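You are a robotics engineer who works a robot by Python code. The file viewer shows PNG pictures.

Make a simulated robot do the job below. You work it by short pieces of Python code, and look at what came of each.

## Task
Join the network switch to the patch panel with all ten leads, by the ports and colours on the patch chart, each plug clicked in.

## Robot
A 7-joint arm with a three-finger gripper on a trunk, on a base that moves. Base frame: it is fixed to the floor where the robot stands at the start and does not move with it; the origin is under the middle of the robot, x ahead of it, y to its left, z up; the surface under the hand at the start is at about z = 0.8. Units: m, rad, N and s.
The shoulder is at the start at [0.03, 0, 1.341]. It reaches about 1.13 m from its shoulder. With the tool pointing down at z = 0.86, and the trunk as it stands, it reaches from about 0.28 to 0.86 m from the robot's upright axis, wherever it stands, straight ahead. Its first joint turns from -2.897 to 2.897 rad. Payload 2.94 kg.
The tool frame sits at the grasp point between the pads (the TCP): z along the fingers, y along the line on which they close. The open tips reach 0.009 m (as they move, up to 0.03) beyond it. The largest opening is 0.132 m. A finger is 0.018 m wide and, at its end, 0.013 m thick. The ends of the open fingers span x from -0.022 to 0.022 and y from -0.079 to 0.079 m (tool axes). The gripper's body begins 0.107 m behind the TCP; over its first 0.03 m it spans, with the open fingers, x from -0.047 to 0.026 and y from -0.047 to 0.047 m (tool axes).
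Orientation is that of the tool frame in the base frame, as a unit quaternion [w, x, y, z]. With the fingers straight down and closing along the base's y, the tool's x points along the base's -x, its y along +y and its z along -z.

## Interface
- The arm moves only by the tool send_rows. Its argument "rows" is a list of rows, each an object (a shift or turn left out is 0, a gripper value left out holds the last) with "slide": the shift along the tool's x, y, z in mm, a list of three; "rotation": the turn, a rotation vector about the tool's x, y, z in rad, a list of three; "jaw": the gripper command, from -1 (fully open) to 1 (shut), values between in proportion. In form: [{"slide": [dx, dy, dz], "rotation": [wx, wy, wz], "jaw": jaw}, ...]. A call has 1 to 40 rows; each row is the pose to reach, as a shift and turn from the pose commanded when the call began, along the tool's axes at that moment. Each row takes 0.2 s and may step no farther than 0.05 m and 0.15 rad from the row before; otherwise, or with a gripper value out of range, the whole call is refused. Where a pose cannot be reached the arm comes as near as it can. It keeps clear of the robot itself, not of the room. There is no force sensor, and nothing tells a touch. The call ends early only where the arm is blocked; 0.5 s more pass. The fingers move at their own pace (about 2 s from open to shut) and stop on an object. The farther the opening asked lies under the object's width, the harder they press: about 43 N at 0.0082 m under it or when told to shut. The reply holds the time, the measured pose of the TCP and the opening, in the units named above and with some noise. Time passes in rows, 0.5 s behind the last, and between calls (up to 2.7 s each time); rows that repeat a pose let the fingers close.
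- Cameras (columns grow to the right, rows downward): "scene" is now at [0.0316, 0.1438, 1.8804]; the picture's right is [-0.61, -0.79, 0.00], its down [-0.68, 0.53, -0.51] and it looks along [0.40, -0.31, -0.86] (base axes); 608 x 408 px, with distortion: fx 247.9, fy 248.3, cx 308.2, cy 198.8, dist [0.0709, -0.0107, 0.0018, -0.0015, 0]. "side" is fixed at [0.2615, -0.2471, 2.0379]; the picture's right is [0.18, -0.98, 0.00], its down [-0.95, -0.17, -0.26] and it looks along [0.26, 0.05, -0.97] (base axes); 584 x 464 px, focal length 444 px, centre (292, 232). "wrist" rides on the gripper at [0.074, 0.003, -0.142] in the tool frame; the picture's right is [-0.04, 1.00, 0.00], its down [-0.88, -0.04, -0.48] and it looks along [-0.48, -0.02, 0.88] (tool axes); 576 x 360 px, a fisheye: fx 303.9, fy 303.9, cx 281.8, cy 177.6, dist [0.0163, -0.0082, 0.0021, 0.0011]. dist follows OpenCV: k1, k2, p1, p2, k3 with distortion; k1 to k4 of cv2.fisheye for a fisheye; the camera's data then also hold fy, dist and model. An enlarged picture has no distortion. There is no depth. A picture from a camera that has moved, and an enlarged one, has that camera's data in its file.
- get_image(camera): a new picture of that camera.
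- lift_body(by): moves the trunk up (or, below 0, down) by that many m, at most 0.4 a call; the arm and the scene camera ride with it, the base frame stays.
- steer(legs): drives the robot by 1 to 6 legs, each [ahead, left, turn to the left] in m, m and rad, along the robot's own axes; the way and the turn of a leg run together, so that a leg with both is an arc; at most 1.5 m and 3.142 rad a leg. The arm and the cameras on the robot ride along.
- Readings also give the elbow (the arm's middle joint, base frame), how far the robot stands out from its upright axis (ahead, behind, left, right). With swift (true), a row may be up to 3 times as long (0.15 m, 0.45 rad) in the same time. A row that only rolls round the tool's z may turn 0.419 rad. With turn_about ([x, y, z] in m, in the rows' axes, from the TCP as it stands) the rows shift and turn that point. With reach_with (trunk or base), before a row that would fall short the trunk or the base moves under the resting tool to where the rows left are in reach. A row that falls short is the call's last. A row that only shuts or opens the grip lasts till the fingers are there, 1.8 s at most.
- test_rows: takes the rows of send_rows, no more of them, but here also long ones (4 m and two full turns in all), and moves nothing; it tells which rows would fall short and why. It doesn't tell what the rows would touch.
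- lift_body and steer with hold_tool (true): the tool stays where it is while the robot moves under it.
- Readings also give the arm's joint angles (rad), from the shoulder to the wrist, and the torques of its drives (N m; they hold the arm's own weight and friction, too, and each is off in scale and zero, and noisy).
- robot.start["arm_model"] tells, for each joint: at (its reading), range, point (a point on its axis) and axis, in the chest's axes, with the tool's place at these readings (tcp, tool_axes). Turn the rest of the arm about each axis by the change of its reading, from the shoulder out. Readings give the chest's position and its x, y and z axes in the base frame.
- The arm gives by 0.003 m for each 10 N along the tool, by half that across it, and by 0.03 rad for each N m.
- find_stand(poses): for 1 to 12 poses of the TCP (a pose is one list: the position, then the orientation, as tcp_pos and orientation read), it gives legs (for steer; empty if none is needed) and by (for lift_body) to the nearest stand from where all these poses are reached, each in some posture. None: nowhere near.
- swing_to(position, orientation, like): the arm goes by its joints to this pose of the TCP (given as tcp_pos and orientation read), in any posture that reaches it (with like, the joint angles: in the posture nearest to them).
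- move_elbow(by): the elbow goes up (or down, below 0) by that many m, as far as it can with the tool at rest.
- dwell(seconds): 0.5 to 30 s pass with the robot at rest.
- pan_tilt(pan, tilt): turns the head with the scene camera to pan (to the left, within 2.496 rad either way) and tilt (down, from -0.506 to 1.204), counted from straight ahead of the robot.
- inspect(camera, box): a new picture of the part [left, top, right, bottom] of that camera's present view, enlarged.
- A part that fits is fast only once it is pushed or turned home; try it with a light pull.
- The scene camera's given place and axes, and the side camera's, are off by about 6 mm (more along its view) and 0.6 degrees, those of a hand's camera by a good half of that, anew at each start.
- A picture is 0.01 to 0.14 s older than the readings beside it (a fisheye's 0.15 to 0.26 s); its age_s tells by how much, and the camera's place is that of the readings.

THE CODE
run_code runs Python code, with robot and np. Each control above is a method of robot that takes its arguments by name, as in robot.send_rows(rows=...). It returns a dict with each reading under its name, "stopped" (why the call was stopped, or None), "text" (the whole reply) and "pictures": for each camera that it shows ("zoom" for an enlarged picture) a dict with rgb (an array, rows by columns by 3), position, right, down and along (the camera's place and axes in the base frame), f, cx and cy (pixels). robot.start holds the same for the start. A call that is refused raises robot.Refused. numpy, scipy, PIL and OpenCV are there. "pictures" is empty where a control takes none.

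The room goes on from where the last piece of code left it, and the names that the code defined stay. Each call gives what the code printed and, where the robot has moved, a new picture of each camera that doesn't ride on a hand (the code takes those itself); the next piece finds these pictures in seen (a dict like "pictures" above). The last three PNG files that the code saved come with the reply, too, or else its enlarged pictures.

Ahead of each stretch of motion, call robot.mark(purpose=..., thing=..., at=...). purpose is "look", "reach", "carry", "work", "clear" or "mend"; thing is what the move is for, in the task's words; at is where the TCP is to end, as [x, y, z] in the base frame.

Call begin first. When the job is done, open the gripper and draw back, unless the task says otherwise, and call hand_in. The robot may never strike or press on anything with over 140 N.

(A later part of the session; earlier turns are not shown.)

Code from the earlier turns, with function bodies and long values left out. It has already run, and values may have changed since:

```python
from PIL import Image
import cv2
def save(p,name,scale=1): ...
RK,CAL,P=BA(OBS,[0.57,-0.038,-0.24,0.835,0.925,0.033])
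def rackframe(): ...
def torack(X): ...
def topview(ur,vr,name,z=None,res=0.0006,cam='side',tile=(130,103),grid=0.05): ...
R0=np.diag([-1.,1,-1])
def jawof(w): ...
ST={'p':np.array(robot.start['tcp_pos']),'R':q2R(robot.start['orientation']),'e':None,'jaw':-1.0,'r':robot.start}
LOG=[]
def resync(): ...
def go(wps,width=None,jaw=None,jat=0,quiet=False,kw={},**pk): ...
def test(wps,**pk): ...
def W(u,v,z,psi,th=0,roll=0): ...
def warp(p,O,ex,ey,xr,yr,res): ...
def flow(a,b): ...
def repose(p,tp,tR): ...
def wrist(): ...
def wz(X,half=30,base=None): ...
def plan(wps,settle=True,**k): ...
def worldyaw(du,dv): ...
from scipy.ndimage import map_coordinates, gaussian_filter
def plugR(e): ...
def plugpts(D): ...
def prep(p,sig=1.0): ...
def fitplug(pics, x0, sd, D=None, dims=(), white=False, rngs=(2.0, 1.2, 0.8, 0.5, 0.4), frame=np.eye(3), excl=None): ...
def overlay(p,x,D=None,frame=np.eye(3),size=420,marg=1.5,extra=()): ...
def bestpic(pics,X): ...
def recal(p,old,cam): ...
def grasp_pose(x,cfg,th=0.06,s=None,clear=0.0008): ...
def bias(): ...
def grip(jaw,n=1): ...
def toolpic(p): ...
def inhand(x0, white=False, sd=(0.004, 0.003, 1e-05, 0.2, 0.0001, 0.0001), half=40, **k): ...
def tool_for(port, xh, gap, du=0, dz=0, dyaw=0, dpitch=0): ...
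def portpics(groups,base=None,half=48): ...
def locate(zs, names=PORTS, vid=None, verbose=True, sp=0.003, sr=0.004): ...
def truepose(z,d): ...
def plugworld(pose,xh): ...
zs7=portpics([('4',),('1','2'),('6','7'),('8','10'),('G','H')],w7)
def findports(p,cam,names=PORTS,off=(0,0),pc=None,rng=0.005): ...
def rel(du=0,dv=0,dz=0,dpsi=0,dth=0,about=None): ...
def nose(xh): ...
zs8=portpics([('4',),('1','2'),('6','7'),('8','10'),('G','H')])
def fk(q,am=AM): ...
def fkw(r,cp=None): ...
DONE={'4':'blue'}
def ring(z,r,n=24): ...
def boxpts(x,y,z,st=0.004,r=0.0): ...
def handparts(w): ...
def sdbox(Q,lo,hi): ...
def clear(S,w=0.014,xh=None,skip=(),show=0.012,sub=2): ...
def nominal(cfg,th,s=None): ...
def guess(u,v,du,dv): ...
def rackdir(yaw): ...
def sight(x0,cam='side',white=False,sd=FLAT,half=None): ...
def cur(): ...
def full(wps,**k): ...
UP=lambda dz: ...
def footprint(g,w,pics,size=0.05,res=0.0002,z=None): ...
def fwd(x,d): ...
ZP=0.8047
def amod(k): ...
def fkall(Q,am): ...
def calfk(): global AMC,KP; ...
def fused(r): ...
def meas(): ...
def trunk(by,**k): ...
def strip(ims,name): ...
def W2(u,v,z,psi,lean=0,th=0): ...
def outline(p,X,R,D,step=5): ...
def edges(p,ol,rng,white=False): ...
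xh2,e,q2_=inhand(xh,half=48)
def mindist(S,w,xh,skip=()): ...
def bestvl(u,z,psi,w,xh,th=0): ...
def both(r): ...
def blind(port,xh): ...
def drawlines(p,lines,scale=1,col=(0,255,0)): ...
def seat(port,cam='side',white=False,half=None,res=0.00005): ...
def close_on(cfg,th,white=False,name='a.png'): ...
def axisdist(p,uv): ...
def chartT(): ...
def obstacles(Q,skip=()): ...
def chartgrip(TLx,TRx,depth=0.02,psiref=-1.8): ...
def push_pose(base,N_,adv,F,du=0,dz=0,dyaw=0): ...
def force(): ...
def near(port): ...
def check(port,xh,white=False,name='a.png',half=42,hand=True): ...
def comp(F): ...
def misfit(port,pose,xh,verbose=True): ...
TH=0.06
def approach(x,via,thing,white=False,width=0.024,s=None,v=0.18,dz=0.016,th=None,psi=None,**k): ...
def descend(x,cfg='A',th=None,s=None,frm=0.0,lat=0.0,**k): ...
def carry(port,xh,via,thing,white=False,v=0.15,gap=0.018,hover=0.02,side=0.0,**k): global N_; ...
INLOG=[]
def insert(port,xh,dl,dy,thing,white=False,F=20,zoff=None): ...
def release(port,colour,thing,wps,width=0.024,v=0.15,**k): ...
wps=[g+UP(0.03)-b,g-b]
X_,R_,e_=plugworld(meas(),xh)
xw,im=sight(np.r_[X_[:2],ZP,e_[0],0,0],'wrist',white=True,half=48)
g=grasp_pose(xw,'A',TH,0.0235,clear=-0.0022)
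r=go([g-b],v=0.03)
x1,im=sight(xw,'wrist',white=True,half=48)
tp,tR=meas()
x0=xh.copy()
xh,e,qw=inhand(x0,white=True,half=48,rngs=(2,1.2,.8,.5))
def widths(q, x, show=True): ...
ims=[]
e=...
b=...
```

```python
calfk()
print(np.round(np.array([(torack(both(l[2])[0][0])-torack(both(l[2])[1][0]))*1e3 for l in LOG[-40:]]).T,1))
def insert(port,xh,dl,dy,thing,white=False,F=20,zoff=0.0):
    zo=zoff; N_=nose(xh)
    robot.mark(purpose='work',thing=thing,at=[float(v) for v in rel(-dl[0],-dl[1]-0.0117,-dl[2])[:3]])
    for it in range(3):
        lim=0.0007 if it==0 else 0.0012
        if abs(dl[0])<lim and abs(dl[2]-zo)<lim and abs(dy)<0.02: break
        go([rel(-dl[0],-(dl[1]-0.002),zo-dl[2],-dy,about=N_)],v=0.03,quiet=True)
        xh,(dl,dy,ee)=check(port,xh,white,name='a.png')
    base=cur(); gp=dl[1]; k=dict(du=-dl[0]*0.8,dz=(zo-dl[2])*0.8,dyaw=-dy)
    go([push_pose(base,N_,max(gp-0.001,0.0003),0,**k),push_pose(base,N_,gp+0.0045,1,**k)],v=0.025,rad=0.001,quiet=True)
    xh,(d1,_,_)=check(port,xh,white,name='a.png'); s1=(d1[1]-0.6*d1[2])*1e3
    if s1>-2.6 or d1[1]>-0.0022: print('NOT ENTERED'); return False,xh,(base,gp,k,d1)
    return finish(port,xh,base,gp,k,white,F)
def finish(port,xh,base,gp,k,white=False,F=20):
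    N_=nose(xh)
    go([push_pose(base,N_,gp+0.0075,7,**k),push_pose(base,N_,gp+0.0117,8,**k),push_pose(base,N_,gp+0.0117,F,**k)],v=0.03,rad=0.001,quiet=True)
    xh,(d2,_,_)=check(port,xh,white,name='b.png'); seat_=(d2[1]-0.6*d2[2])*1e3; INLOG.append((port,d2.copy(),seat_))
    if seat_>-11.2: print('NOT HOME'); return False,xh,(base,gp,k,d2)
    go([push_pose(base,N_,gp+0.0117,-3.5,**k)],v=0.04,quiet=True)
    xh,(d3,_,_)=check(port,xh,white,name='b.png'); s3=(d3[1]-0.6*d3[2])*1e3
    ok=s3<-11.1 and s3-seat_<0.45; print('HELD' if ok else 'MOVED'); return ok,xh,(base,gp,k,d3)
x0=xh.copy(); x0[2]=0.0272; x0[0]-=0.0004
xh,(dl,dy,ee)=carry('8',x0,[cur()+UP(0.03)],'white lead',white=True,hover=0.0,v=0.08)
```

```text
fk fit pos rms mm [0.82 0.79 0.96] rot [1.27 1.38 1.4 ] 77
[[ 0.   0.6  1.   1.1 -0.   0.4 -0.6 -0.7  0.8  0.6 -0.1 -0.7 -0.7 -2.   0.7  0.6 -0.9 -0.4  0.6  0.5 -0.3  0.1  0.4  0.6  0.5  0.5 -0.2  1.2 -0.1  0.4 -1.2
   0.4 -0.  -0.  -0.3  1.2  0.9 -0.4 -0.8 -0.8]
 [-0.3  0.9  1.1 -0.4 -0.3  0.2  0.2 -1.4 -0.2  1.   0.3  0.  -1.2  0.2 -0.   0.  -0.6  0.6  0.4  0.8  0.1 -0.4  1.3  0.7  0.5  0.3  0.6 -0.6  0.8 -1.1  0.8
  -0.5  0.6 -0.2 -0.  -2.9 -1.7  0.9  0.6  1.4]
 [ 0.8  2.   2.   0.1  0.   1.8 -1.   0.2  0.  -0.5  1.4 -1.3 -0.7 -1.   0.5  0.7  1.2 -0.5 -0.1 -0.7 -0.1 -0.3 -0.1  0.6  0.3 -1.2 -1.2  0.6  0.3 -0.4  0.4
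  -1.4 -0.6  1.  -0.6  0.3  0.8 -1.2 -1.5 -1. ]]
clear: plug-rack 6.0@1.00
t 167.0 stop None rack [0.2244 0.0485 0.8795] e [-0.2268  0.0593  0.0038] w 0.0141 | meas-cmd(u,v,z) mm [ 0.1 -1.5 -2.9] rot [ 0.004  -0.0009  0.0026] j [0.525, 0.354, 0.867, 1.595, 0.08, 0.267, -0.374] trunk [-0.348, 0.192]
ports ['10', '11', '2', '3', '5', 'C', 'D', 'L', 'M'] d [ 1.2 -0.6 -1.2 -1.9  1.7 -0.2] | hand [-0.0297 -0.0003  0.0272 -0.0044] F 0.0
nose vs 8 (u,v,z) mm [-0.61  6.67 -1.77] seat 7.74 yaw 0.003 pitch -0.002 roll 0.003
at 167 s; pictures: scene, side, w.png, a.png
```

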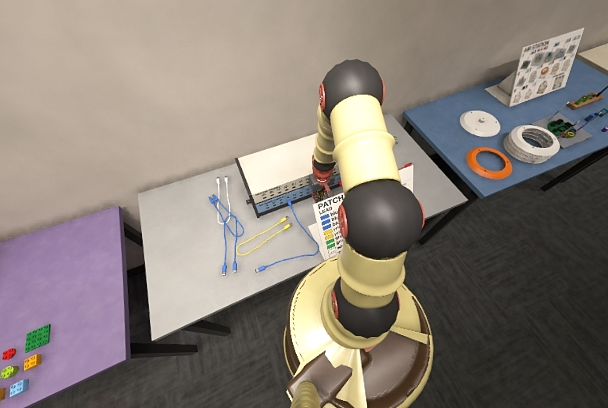

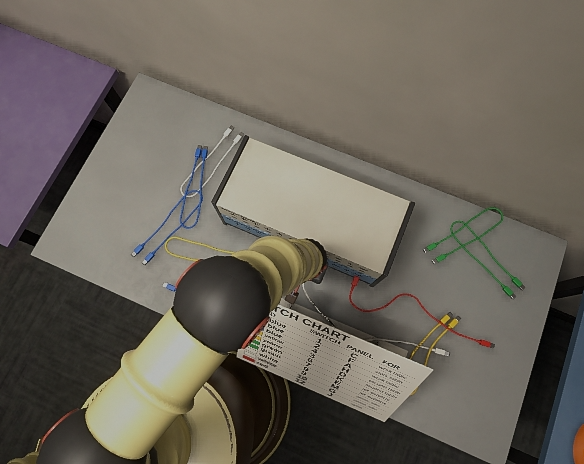

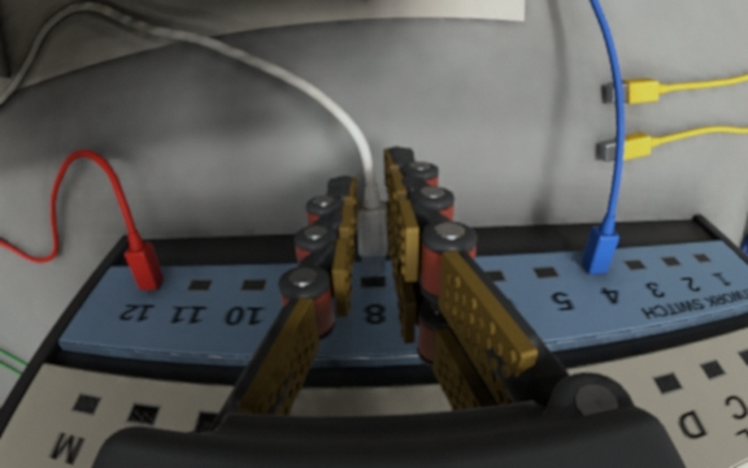

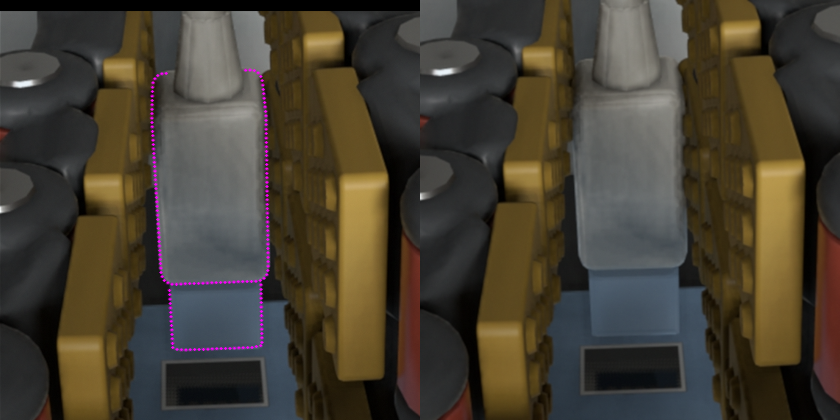

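```python
ok,xh,st=insert('8',xh,dl,dy,'white lead',white=True)
```

```text
ports ['10', '11', '2', '3', '5', '6', 'C', 'D', 'L', 'M'] d [ 0.2 -0.2 -0.1 -0.8  0.5  0.5] | hand [-0.0298 -0.0003  0.0272 -0.0043] F -0.1
nose vs 8 (u,v,z) mm [0.23 1.6  0.23] seat 1.46 yaw 0.004 pitch -0.001 roll 0.002
ports ['10', '11', '2', '3', '5', '6', 'C', 'D', 'L', 'M'] d [-0.  -1.1 -0.4 -1.3  0.1  0.2] | hand [-0.0301 -0.0006  0.0272 -0.0167] F 3.4
nose vs 8 (u,v,z) mm [ 0.23 -2.28 -0.24] seat -2.13 yaw -0.016 pitch -0.006 roll 0.005
NOT ENTERED
at 169 s; pictures: scene, side, a.png
```

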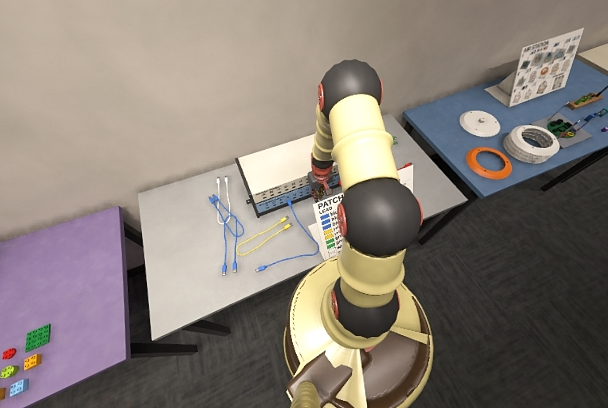

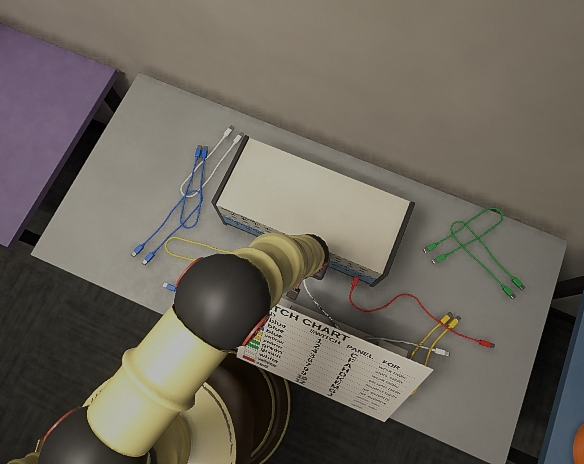

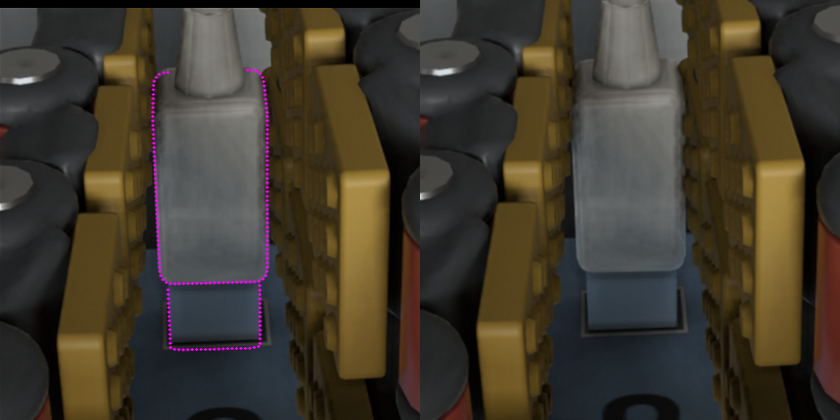

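```python
def insert(port,xh,dl,dy,thing,white=False,F=20,zoff=0.0002):
    zo=zoff; N_=nose(xh)
    robot.mark(purpose='work',thing=thing,at=[float(v) for v in rel(-dl[0],-dl[1]-0.0117,-dl[2])[:3]])
    for it in range(3):
        lim=0.0007 if it==0 else 0.0012
        if abs(dl[0])<lim and abs(dl[2]-zo)<lim and abs(dy)<0.02: break
        go([rel(-dl[0],-(dl[1]-0.002),zo-dl[2],-dy,about=N_)],v=0.03,quiet=True)
        xh,(dl,dy,ee)=check(port,xh,white,name='a.png')
    base=cur(); gp=dl[1]; k=dict(du=-dl[0]*0.8,dz=(zo-dl[2])*0.8,dyaw=-dy)
    go([push_pose(base,N_,max(gp-0.001,0.0003),0,**k),push_pose(base,N_,gp+0.0025,0.5,**k),push_pose(base,N_,gp+0.0052,3.5,**k)],v=0.025,rad=0.001,quiet=True)
    xh,(d1,_,_)=check(port,xh,white,name='a.png'); s1=(d1[1]-0.6*d1[2])*1e3
    if s1>-2.7 or d1[1]>-0.0022: print('NOT ENTERED'); return False,xh,(base,gp,k,d1)
    return finish(port,xh,base,gp,k,white,F)
base,gp,k,_=st; N_=nose(xh)
go([push_pose(base,N_,gp+0.0058,4.5,**k)],v=0.025,quiet=True)
xh,(d1,_,_)=check('8',xh,True)
if d1[1]-0.6*d1[2]<-0.0035: ok,xh,st=finish('8',xh,base,gp,k,True)
```

```text
ports ['10', '11', '2', '3', '5', '6', 'D', 'K', 'L', 'M'] d [ 0.   0.8 -0.1 -8.8 -2.4 -2.1] | hand [-0.0301 -0.0006  0.0272 -0.0176] F 3.5
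nose vs 8 (u,v,z) mm [ 0.28 -4.92 -0.2 ] seat -4.80 yaw -0.017 pitch -0.005 roll 0.004
ports ['10', '11', '3', '5', '6', 'D', 'E', 'K', 'L', 'M'] d [-1.1 -0.   0.4 -1.5  0.7 -1.2] | hand [-0.0302 -0.0007  0.0272 -0.024 ] F 17.0
nose vs 8 (u,v,z) mm [  0.14 -11.67  -0.55] seat -11.34 yaw -0.026 pitch -0.001 roll 0.005
ports ['10', '11', '3', '5', '6', 'D', 'E', 'K', 'L', 'M'] d [-0.4 -0.   0.6 -3.1 -0.4 -0.2] | hand [-0.0302 -0.0007  0.0272 -0.0242] F -0.8
nose vs 8 (u,v,z) mm [  0.15 -11.62  -0.56] seat -11.28 yaw -0.022 pitch -0.008 roll 0.005
HELD
at 173 s; pictures: scene, side, a.png, b.png
```

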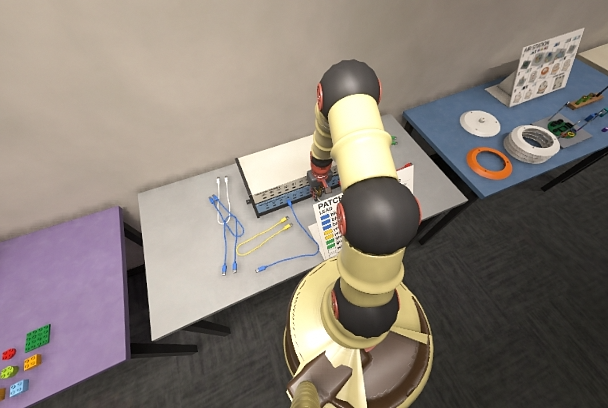

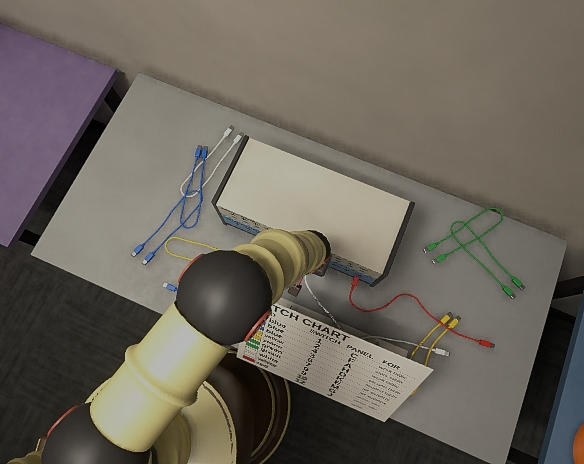

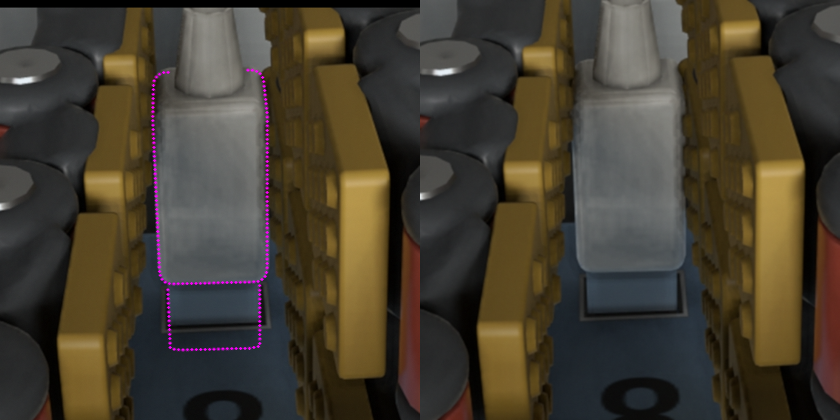

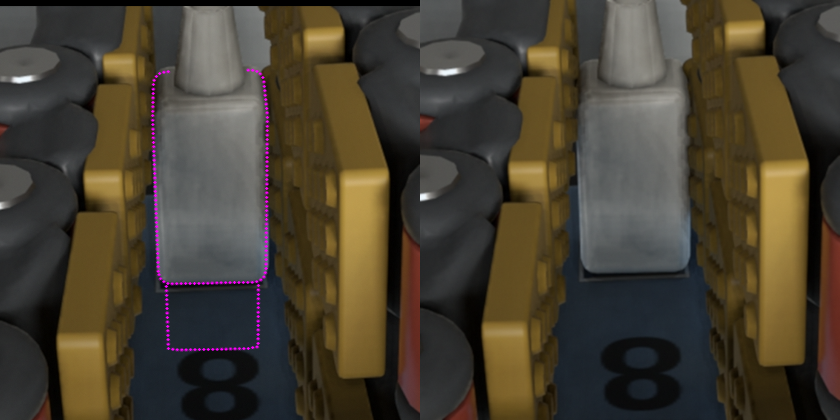

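```python
import inspect as _insp
print(DONE, cur(), ST.keys())
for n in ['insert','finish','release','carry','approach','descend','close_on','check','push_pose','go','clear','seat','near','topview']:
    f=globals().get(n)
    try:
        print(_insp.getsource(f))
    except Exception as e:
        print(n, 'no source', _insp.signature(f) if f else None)
```

```text
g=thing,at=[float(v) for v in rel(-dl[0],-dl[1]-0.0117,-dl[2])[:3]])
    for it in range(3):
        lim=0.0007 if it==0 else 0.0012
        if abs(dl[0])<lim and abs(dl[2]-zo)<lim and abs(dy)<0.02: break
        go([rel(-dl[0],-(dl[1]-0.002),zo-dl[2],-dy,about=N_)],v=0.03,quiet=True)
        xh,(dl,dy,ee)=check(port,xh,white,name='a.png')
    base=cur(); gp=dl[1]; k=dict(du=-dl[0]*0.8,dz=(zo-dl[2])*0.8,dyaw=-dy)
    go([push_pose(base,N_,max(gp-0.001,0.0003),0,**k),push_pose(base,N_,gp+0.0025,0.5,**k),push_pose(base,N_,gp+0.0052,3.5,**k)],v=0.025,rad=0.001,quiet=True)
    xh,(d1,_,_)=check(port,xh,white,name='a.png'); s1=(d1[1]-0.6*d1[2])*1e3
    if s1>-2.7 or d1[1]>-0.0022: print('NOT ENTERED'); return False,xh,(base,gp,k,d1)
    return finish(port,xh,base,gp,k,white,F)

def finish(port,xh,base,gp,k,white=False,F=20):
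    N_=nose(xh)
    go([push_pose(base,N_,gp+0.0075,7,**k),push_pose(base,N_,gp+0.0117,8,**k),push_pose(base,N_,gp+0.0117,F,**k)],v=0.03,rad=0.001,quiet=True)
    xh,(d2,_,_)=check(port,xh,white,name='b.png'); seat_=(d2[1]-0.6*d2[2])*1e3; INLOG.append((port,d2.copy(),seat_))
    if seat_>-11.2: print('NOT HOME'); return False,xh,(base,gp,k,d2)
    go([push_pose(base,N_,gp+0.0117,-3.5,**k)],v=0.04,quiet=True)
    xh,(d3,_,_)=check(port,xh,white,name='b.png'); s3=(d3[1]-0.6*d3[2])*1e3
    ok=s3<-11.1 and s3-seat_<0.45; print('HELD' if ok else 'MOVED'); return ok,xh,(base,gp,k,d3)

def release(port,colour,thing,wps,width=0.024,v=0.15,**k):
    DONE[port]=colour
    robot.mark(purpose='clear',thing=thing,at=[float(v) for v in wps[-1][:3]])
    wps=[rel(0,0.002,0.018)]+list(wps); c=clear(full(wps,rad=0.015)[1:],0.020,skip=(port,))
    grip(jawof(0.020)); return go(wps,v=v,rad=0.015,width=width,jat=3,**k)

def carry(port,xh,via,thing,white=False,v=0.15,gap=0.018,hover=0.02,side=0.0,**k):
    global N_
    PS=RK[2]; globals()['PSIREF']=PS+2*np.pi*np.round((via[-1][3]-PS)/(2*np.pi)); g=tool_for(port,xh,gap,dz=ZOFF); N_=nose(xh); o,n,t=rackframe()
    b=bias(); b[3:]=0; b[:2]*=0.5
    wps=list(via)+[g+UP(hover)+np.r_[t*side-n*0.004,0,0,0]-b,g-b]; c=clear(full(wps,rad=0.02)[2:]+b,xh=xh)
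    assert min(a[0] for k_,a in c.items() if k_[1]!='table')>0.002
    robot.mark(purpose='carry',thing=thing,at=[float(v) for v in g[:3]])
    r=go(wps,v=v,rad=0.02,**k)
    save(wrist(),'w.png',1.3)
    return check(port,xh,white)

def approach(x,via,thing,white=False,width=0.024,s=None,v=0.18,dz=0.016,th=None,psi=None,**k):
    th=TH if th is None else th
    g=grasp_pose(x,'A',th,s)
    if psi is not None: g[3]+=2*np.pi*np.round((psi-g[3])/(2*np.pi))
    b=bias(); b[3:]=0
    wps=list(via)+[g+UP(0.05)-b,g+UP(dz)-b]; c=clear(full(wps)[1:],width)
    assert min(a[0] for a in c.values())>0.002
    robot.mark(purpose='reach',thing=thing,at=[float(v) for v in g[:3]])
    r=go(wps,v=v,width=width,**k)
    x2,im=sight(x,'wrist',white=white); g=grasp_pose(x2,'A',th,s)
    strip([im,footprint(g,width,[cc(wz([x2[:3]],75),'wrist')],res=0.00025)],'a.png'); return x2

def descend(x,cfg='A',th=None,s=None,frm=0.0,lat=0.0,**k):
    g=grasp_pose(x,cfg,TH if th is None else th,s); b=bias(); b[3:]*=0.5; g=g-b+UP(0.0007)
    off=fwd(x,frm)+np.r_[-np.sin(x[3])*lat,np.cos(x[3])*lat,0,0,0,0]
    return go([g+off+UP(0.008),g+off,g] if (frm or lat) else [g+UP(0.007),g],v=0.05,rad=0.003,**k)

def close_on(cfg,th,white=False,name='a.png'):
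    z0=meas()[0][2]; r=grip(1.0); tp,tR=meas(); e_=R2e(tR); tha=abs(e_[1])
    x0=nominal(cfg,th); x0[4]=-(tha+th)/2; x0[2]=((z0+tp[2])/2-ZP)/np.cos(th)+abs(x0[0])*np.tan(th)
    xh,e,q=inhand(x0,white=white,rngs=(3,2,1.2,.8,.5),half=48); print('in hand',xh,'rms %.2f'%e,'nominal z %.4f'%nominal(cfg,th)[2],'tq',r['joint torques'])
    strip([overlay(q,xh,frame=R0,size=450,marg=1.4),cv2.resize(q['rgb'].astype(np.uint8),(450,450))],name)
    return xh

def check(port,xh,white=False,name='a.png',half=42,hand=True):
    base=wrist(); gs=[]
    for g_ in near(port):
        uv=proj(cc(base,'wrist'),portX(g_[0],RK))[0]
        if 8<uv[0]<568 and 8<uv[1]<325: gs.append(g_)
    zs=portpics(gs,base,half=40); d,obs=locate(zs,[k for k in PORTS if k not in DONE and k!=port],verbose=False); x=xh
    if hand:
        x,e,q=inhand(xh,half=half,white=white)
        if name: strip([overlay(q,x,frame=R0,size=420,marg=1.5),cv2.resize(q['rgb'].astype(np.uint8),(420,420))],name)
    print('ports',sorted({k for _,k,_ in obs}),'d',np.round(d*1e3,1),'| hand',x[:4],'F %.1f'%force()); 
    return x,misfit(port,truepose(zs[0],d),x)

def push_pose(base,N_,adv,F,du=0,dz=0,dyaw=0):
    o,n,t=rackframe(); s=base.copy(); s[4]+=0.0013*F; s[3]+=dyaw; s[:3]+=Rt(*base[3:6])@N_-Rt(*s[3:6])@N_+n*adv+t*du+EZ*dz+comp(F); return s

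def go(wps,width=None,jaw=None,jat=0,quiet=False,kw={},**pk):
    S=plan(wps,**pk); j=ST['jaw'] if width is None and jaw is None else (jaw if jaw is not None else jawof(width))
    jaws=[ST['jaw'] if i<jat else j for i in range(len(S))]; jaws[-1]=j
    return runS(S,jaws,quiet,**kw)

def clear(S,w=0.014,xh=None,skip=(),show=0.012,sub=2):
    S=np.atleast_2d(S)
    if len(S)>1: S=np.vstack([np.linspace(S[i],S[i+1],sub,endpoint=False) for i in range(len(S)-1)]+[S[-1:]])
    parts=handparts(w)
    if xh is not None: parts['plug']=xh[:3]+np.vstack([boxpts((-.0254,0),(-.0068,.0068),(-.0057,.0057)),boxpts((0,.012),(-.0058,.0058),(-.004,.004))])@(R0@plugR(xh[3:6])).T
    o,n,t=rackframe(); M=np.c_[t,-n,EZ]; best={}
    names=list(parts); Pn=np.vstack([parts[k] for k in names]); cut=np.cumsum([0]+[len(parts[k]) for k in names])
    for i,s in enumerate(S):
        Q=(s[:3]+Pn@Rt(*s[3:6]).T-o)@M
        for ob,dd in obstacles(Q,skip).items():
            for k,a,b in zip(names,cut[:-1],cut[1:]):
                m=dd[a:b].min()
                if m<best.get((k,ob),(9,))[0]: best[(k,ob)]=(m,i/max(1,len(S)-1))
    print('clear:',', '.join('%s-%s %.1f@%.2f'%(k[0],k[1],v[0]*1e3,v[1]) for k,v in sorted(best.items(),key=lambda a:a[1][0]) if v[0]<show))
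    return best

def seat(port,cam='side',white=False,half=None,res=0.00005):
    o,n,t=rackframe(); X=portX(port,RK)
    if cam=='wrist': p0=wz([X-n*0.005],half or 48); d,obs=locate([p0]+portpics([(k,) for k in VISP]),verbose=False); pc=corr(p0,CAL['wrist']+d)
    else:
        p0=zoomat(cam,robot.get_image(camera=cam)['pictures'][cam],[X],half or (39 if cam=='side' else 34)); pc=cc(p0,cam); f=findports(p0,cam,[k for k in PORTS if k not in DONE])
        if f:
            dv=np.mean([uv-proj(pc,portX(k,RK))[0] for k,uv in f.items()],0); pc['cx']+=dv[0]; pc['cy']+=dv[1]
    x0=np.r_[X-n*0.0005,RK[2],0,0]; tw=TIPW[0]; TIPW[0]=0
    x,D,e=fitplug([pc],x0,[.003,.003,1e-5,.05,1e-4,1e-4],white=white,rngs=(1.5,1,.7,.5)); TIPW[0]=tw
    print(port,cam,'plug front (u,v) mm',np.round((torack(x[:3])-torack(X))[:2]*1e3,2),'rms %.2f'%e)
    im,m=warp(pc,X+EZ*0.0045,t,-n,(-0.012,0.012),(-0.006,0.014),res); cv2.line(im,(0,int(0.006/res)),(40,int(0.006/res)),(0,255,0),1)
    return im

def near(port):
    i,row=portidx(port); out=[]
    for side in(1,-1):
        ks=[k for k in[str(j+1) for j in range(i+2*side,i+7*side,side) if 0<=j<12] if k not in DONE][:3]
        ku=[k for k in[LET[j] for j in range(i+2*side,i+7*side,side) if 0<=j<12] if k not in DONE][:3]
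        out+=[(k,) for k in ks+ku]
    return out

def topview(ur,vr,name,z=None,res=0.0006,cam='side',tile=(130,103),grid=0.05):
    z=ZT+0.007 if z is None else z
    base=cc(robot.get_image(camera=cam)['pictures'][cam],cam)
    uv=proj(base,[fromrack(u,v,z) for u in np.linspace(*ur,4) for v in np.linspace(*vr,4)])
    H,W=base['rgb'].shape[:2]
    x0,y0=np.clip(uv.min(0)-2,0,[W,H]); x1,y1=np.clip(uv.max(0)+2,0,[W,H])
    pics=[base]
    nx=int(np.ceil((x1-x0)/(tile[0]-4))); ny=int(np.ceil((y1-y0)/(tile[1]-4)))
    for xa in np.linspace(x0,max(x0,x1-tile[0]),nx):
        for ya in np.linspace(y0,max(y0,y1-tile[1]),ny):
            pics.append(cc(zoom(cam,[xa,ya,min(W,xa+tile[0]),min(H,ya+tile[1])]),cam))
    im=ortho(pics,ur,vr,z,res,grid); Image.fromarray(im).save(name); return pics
at 173 s; pictures: none, as the robot has not moved
```

```python
print(DONE, cur(), list(ST.keys()), 'force',force())
print('xh',xh,'st',st)
```

```text
{'4': 'blue', '12': 'red'} [ 0.4744 -0.2458  0.8842 -0.2364  0.0548 -0.0004] ['p', 'R', 'e', 'jaw', 'r'] force -0.8007071382717246
xh [-0.0302 -0.0007  0.0272 -0.0242 -0.0594  0.    ] st (array([ 0.4633, -0.2436,  0.8841, -0.2328,  0.0594, -0.0004]), np.float64(0.0016006745044012778), {'du': np.float64(-0.0001835156666905702), 'dz': np.float64(-0.00018503010396253572), 'dyaw': np.float64(-0.003584043387067304)}, array([ 0.0001, -0.0116, -0.0006]))
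at 173 s; pictures: none, as the robot has not moved
```

```python
base,gp,k,d_=st; N_=nose(xh)
robot.mark(purpose='work',thing='white lead',at=[float(v) for v in push_pose(base,N_,gp+0.0117,-6,**k)[:3]])
go([push_pose(base,N_,gp+0.0117,-6.0,**k)],v=0.04,quiet=True)
xh,(d3,_,_)=check('8',xh,True,name='b.png')
_=topview((0.3,0.9),(-0.38,0.32),'t.png',res=0.0007)
```

```text
ports ['10', '11', '2', '3', '5', '6', 'D', 'E', 'K', 'L', 'M'] d [-0.3 -0.4  0.6 -2.4 -0.4  0.2] | hand [-0.0302 -0.0007  0.0272 -0.022 ] F -4.0
nose vs 8 (u,v,z) mm [  0.14 -11.48  -0.45] seat -11.21 yaw -0.018 pitch -0.005 roll 0.006
at 173 s; pictures: scene, side, b.png, t.png
```

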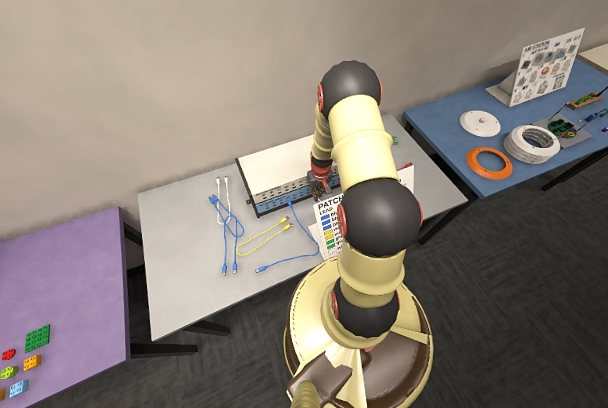

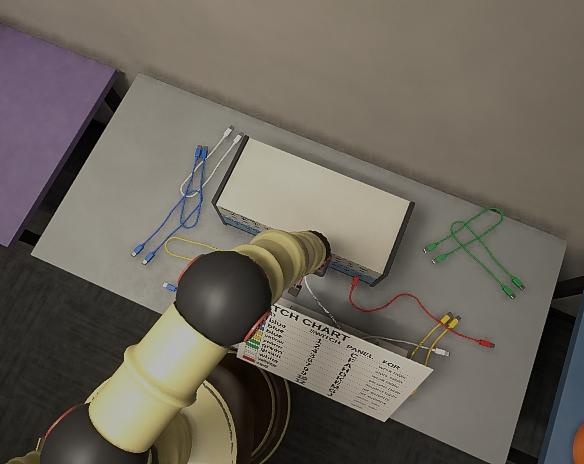

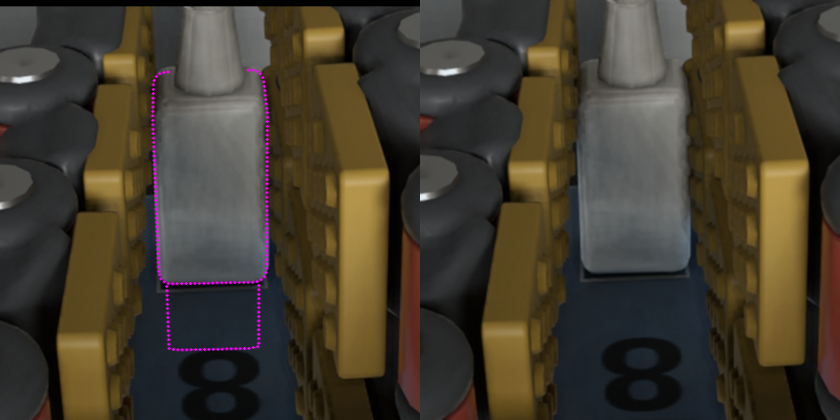

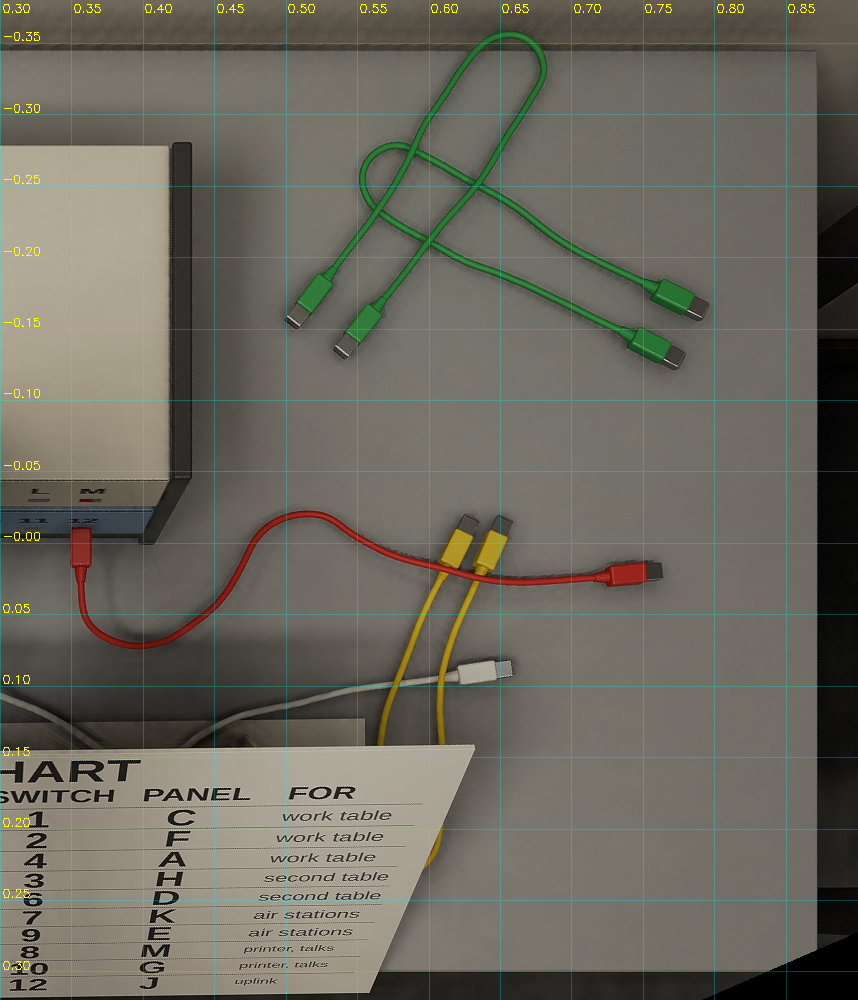

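```python
r=ST['r']; print(r['text'])
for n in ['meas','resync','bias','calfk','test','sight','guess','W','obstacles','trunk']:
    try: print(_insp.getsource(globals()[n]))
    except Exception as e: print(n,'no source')
xa,ia=sight(guess(0.506,-0.164,-0.62,0.78),'side'); xb,ib=sight(guess(0.540,-0.143,-0.62,0.78),'side')
print(xa,torack(xa[:3]),xb,torack(xb[:3]))
strip([ia,ib],'a.png')
```

```text
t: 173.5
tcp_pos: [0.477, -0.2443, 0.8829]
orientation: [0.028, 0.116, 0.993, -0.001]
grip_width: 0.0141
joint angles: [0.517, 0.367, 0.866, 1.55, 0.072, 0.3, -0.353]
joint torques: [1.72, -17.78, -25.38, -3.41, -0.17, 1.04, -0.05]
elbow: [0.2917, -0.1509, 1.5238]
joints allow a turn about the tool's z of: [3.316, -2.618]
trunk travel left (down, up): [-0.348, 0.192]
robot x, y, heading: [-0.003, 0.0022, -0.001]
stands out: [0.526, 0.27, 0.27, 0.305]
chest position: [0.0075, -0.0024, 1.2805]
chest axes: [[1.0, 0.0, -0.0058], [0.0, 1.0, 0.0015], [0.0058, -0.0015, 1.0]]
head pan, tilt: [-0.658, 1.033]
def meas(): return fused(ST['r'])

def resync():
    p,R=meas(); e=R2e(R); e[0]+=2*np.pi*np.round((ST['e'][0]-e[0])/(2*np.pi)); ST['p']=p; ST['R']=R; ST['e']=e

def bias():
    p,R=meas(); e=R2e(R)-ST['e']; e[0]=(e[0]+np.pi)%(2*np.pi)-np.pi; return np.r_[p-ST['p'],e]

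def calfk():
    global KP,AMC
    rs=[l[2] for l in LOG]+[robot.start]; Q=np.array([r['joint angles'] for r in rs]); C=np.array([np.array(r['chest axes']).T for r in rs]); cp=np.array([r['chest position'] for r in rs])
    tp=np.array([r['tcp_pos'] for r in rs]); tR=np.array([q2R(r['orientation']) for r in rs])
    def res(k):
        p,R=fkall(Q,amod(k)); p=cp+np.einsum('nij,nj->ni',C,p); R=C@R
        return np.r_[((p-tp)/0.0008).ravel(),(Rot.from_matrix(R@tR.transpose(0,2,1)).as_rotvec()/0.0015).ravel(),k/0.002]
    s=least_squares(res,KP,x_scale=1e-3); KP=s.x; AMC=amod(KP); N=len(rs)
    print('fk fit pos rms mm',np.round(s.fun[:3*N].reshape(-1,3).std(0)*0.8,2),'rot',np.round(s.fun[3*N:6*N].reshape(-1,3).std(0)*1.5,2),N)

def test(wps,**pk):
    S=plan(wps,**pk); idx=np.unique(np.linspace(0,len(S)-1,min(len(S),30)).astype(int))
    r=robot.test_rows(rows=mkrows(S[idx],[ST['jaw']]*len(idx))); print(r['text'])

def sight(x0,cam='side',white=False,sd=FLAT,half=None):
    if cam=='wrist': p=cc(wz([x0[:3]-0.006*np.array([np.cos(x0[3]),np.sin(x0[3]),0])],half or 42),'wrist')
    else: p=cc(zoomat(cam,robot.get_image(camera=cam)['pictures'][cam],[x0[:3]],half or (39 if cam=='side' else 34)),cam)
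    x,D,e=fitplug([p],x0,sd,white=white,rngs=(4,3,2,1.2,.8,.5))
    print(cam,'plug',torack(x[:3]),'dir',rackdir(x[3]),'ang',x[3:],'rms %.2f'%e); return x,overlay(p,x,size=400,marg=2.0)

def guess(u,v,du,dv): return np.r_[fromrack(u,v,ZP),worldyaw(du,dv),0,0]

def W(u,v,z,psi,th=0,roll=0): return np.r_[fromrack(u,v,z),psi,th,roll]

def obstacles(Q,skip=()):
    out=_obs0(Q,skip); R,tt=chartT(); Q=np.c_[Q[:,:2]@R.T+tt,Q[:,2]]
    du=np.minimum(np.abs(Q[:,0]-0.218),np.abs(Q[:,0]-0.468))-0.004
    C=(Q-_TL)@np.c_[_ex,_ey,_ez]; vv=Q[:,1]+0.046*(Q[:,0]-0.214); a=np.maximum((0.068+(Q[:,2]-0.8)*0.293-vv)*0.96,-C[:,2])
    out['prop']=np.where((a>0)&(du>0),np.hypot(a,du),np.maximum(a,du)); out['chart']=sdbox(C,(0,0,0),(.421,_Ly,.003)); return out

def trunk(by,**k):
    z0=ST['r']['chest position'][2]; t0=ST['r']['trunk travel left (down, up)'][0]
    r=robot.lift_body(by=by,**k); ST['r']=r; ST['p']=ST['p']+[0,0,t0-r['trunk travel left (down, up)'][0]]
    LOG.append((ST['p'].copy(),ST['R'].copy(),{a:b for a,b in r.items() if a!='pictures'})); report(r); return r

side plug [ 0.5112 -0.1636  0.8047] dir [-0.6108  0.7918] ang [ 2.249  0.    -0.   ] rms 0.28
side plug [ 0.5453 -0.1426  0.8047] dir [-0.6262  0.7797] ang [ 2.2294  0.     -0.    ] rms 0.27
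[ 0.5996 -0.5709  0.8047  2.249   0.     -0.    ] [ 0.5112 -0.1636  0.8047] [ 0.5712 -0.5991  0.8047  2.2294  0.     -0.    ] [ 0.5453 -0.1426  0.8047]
at 173 s; pictures: a.png
```

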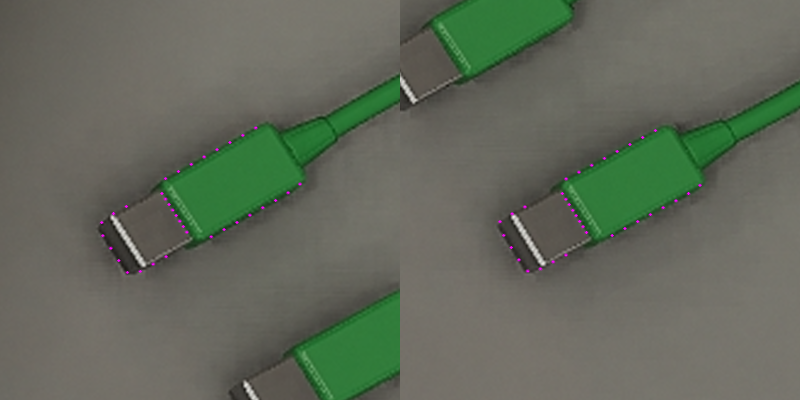

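```python
o,n,t=rackframe()
r=release('8','white','white lead',[W(0.226,0.04,0.99,-0.1,0.06),W(0.235,0.02,1.07,0.9,0.06)],width=0.024)
dxy=t*0.31-n*0.02
robot.mark(purpose='reach',thing='green lead',at=[float(v) for v in ST['p']+dxy])
b0=np.array(ST['r']['robot x, y, heading']); p0=meas()[0]
r=robot.steer(legs=[[float(dxy[0]),float(dxy[1]),0.0]]); print(r['text']); ST['r']=r
resync(); print(torack(ST['p']),ST['e'],torack(np.r_[r['robot x, y, heading'][:2],0]))
im=seat('8','side',white=True); save(im,'a.png') if False else Image.fromarray(im).save('a.png')
```

```text
clear: finger-rack 10.8@0.50
t 174.5 stop None rack [0.2239 0.0339 0.8809] e [-0.2331  0.0547  0.0045] w 0.0196 | meas-cmd(u,v,z) mm [-0.4 -1.6 -3.5] rot [ 0.004  -0.0042  0.0032] j [0.517, 0.367, 0.867, 1.55, 0.072, 0.302, -0.351] trunk [-0.348, 0.192]
t 177.6 stop None rack [0.236  0.0193 1.0675] e [0.8996 0.0671 0.0025] w 0.0235 | meas-cmd(u,v,z) mm [ 1.  -0.7 -2.5] rot [ 0.0071 -0.0025 -0.0004] j [0.555, 0.117, 0.707, 1.611, 0.105, 0.7, -1.534] trunk [-0.348, 0.192]
t: 180.1
tcp_pos: [0.3975, -0.5454, 1.0681]
orientation: [0.028, -0.436, 0.9, 0.014]
grip_width: 0.0235
joint angles: [0.55, 0.115, 0.707, 1.611, 0.103, 0.7, -1.527]
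joint torques: [0.66, -15.24, -29.44, -12.14, 0.2, 0.08, -0.21]
elbow: [0.1256, -0.404, 1.6265]
trunk travel left (down, up): [-0.345, 0.195]
robot x, y, heading: [-0.0939, -0.2879, 0.007]
stands out: [0.544, 0.27, 0.27, 0.345]
chest position: [-0.0854, -0.29, 1.2804]
chest axes: [[1.0, 0.0036, -0.0043], [-0.0036, 1.0, 0.0001], [0.0043, -0.0001, 1.0]]
head pan, tilt: [-0.658, 1.033]
[0.5336 0.0389 1.0684] [0.9021 0.0634 0.0006] [0.3979 0.5768 0.    ]
8 side plug front (u,v) mm [0.04 0.17] rms 0.42
at 180 s; pictures: scene, side, a.png
```

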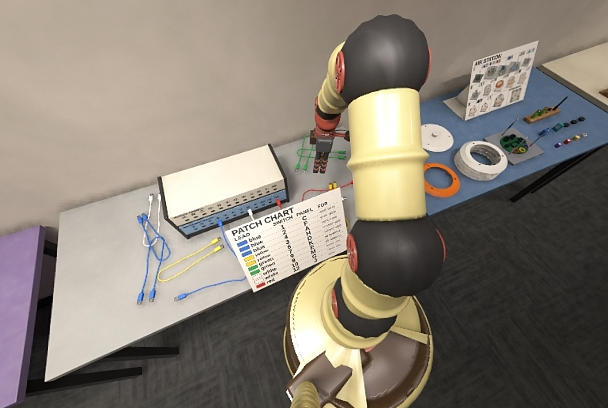

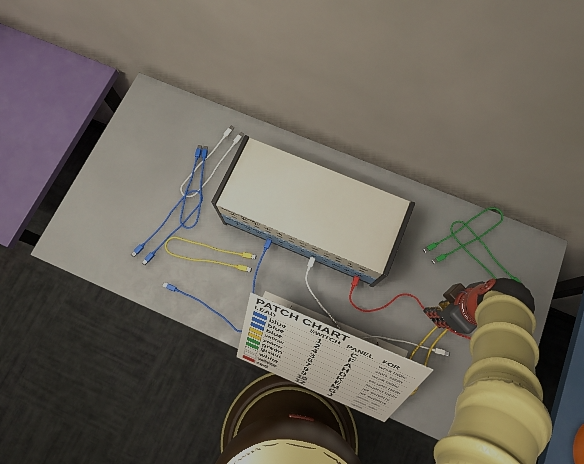

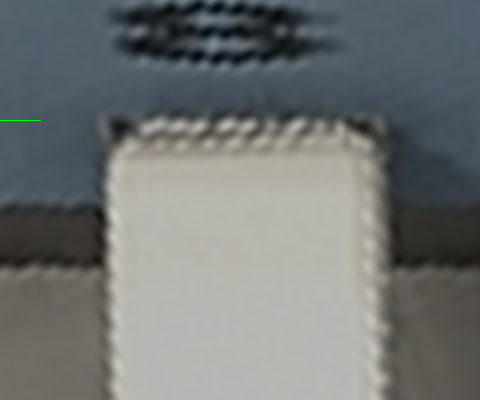

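```python
g=grasp_pose(xa,'A',TH); print(torack(g[:3]),g[3:])
via=[W(0.535,-0.08,0.98,1.75,0.06)]
test(via+[g+UP(0.05),g])
x=approach(xa,via,'green lead',psi=2.25)
```

```text
[ 0.5269 -0.1839  0.8314] [2.249 0.06  0.   ]
every row is in reach
clear: 
t 184.0 stop None rack [ 0.5279 -0.1842  0.8484] e [ 2.2459  0.0606 -0.0005] w 0.0235 | meas-cmd(u,v,z) mm [ 1.  -0.4  1. ] rot [ 0.0008 -0.     -0.003 ] j [0.436, 1.026, 0.48, 0.808, 0.038, 0.874, -2.704] trunk [-0.345, 0.195]
wrist plug [ 0.5116 -0.1641  0.8047] dir [-0.6144  0.789 ] ang [ 2.2445 -0.     -0.    ] rms 0.34
at 184 s; pictures: scene, side, a.png
```

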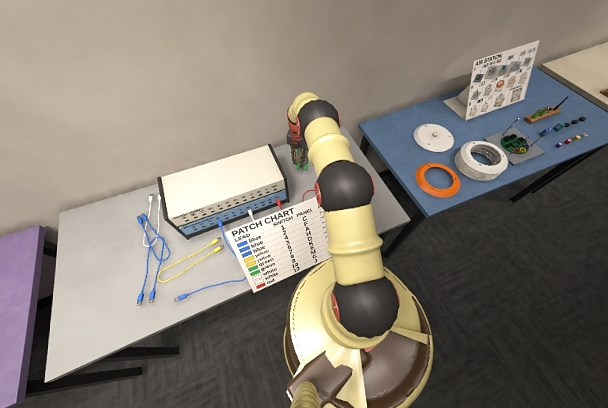

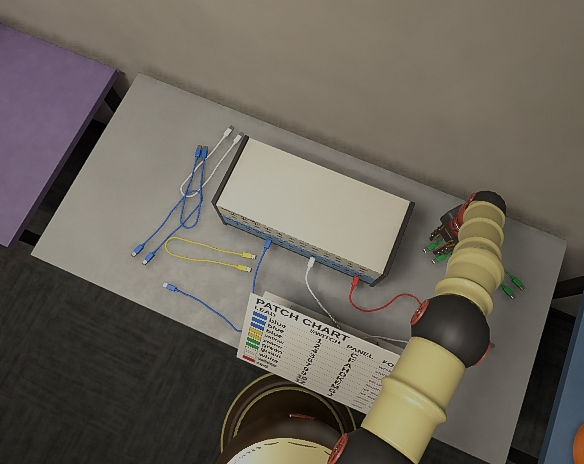

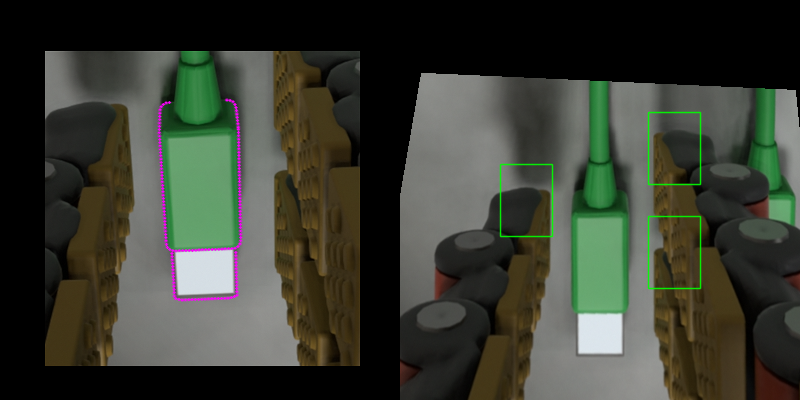

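```python
descend(x); xh=close_on('A',TH)
PS=RK[2]
via=[rel(-0.004,0.005,0.03),W(0.50,-0.05,0.915,2.3,0.06),W(0.45,0.075,0.92,1.6,0.06),W(0.33,0.095,0.92,PS+1.35,0.06),W(0.225,0.085,0.915,PS+0.55,0.06)]
PSIREF=PS; g=tool_for('7',xh,0.018); c=clear(full(via+[g+UP(0.02),g],rad=0.02)[2:],xh=xh,show=0.03); test(via+[g+UP(0.02),g])
```

```text
t 185.3 stop None rack [ 0.5269 -0.1837  0.8328] e [ 2.2463  0.0605 -0.0003] w 0.0235 | meas-cmd(u,v,z) mm [0.7 0.2 1.7] rot [0.001  0.     0.0003] j [0.435, 1.056, 0.478, 0.792, 0.038, 0.862, -2.704] trunk [-0.345, 0.195]
t 186.4 stop None rack [ 0.5265 -0.1832  0.8327] e [ 2.2461  0.0617 -0.0006] w 0.014 | meas-cmd(u,v,z) mm [0.3 0.7 1.6] rot [0.0021 0.0006 0.0002] j [0.435, 1.056, 0.478, 0.792, 0.04, 0.864, -2.705] trunk [-0.345, 0.195]
in hand [-0.0231 -0.0003  0.0295 -0.0097 -0.0609  0.    ] rms 0.36 nominal z 0.0282 tq [-0.3, -27.73, -32.82, -13.1, 0.08, 0.05, -0.23]
clear: cam-chart -1.5@0.79, plug-rack 6.0@0.92, finger-plugs 8.0@0.94, box-rack 12.0@1.00, plug-plugs 17.5@0.90, body-chart 18.3@0.54, finger-rack 19.1@0.92, body-rack 23.9@1.00, plug-table 27.0@0.00, finger-table 29.5@0.00
every row is in reach
at 187 s; pictures: scene, side, a.png
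```

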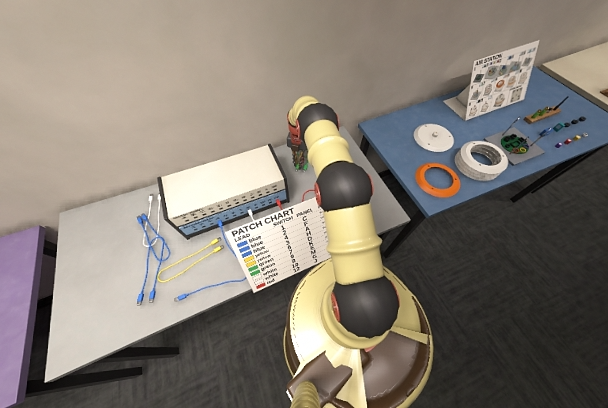

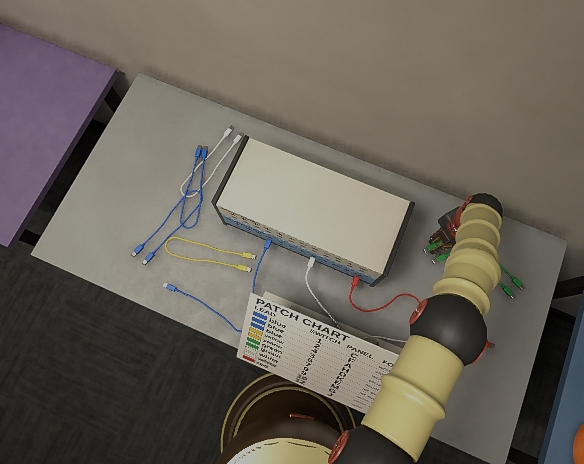

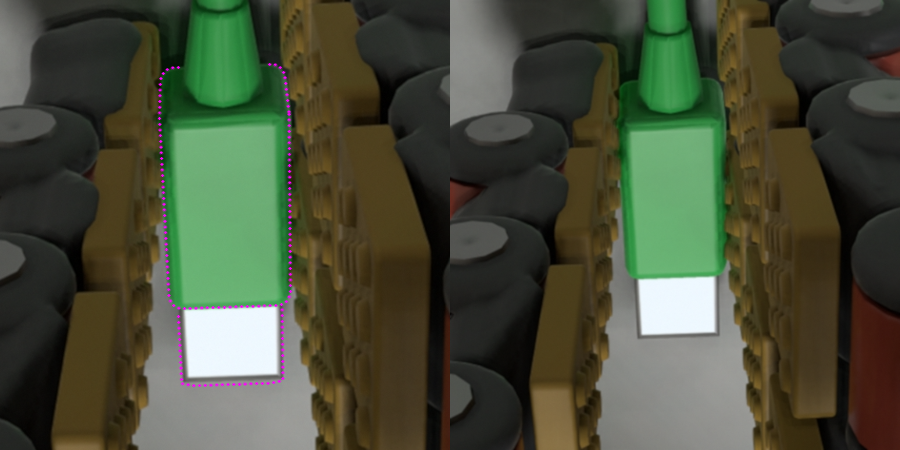

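```python
calfk(); print(ST['r']['tcp_pos'],meas()[0])
via=[rel(-0.004,0.005,0.03),W(0.50,-0.05,0.915,2.3,0.06),W(0.45,0.07,0.92,1.6,0.06),W(0.33,0.088,0.92,PS+1.4,0.06),W(0.225,0.066,0.915,PS+0.85,0.06)]
g=tool_for('7',xh,0.018); c=clear(full(via+[g+UP(0.02),g],rad=0.02)[2:],xh=xh,show=0.03)
c=clear(tool_for('7',xh,0.0003),show=0.03)
```

```text
fk fit pos rms mm [0.8  0.84 1.03] rot [1.34 1.4  1.38] 89
[0.6153, -0.5898, 0.832] [ 0.6152 -0.5901  0.8324]
clear: plug-rack 6.0@0.92, finger-plugs 8.0@0.94, cam-chart 10.6@0.77, box-rack 12.0@1.00, plug-plugs 18.0@0.90, finger-rack 19.1@0.92, body-rack 23.9@1.00, plug-table 27.0@0.00, body-chart 28.1@0.50, finger-table 29.5@0.00
clear: finger-rack 1.4@0.00, finger-plugs 5.2@0.00, body-rack 7.0@0.00, box-rack 10.8@0.00
at 187 s; pictures: none, as the robot has not moved
```

```python
xf,e,q=inhand(xh,sd=(.004,.003,.003,.2,1e-4,1e-4),rngs=(1.5,1,.7,.5)); print('z-free',xf,e)
xh,(dl,dy,ee)=carry('7',xh,via,'green lead')
```

```text
z-free [-0.023  -0.0003  0.0293 -0.0108 -0.0609  0.    ] 0.3799921078618823
clear: plug-rack 6.0@1.00, finger-plugs 8.0@1.00, cam-chart 8.4@0.77, box-rack 11.8@1.00
t 193.4 stop None rack [0.1926 0.042  0.8835] e [-0.2214  0.0591 -0.0021] w 0.0 | meas-cmd(u,v,z) mm [ 0.7 -0.5  0.6] rot [-0.001   0.0021  0.0044] j [-0.145, 0.471, 0.735, 1.548, -0.07, 0.328, 0.435] trunk [-0.345, 0.195]
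ports ['1', '10', '11', '2', '3', '5', '9', 'B', 'C', 'J', 'K', 'L'] d [ 1.4 -0.4 -1.  -1.2  0.4  0.4] | hand [-0.0229 -0.0006  0.0295 -0.1571] F 0.1
nose vs 7 (u,v,z) mm [ 1.3   6.58 -0.53] seat 6.89 yaw -0.143 pitch -0.003 roll 0.007
at 193 s; pictures: scene, side, w.png, a.png
```

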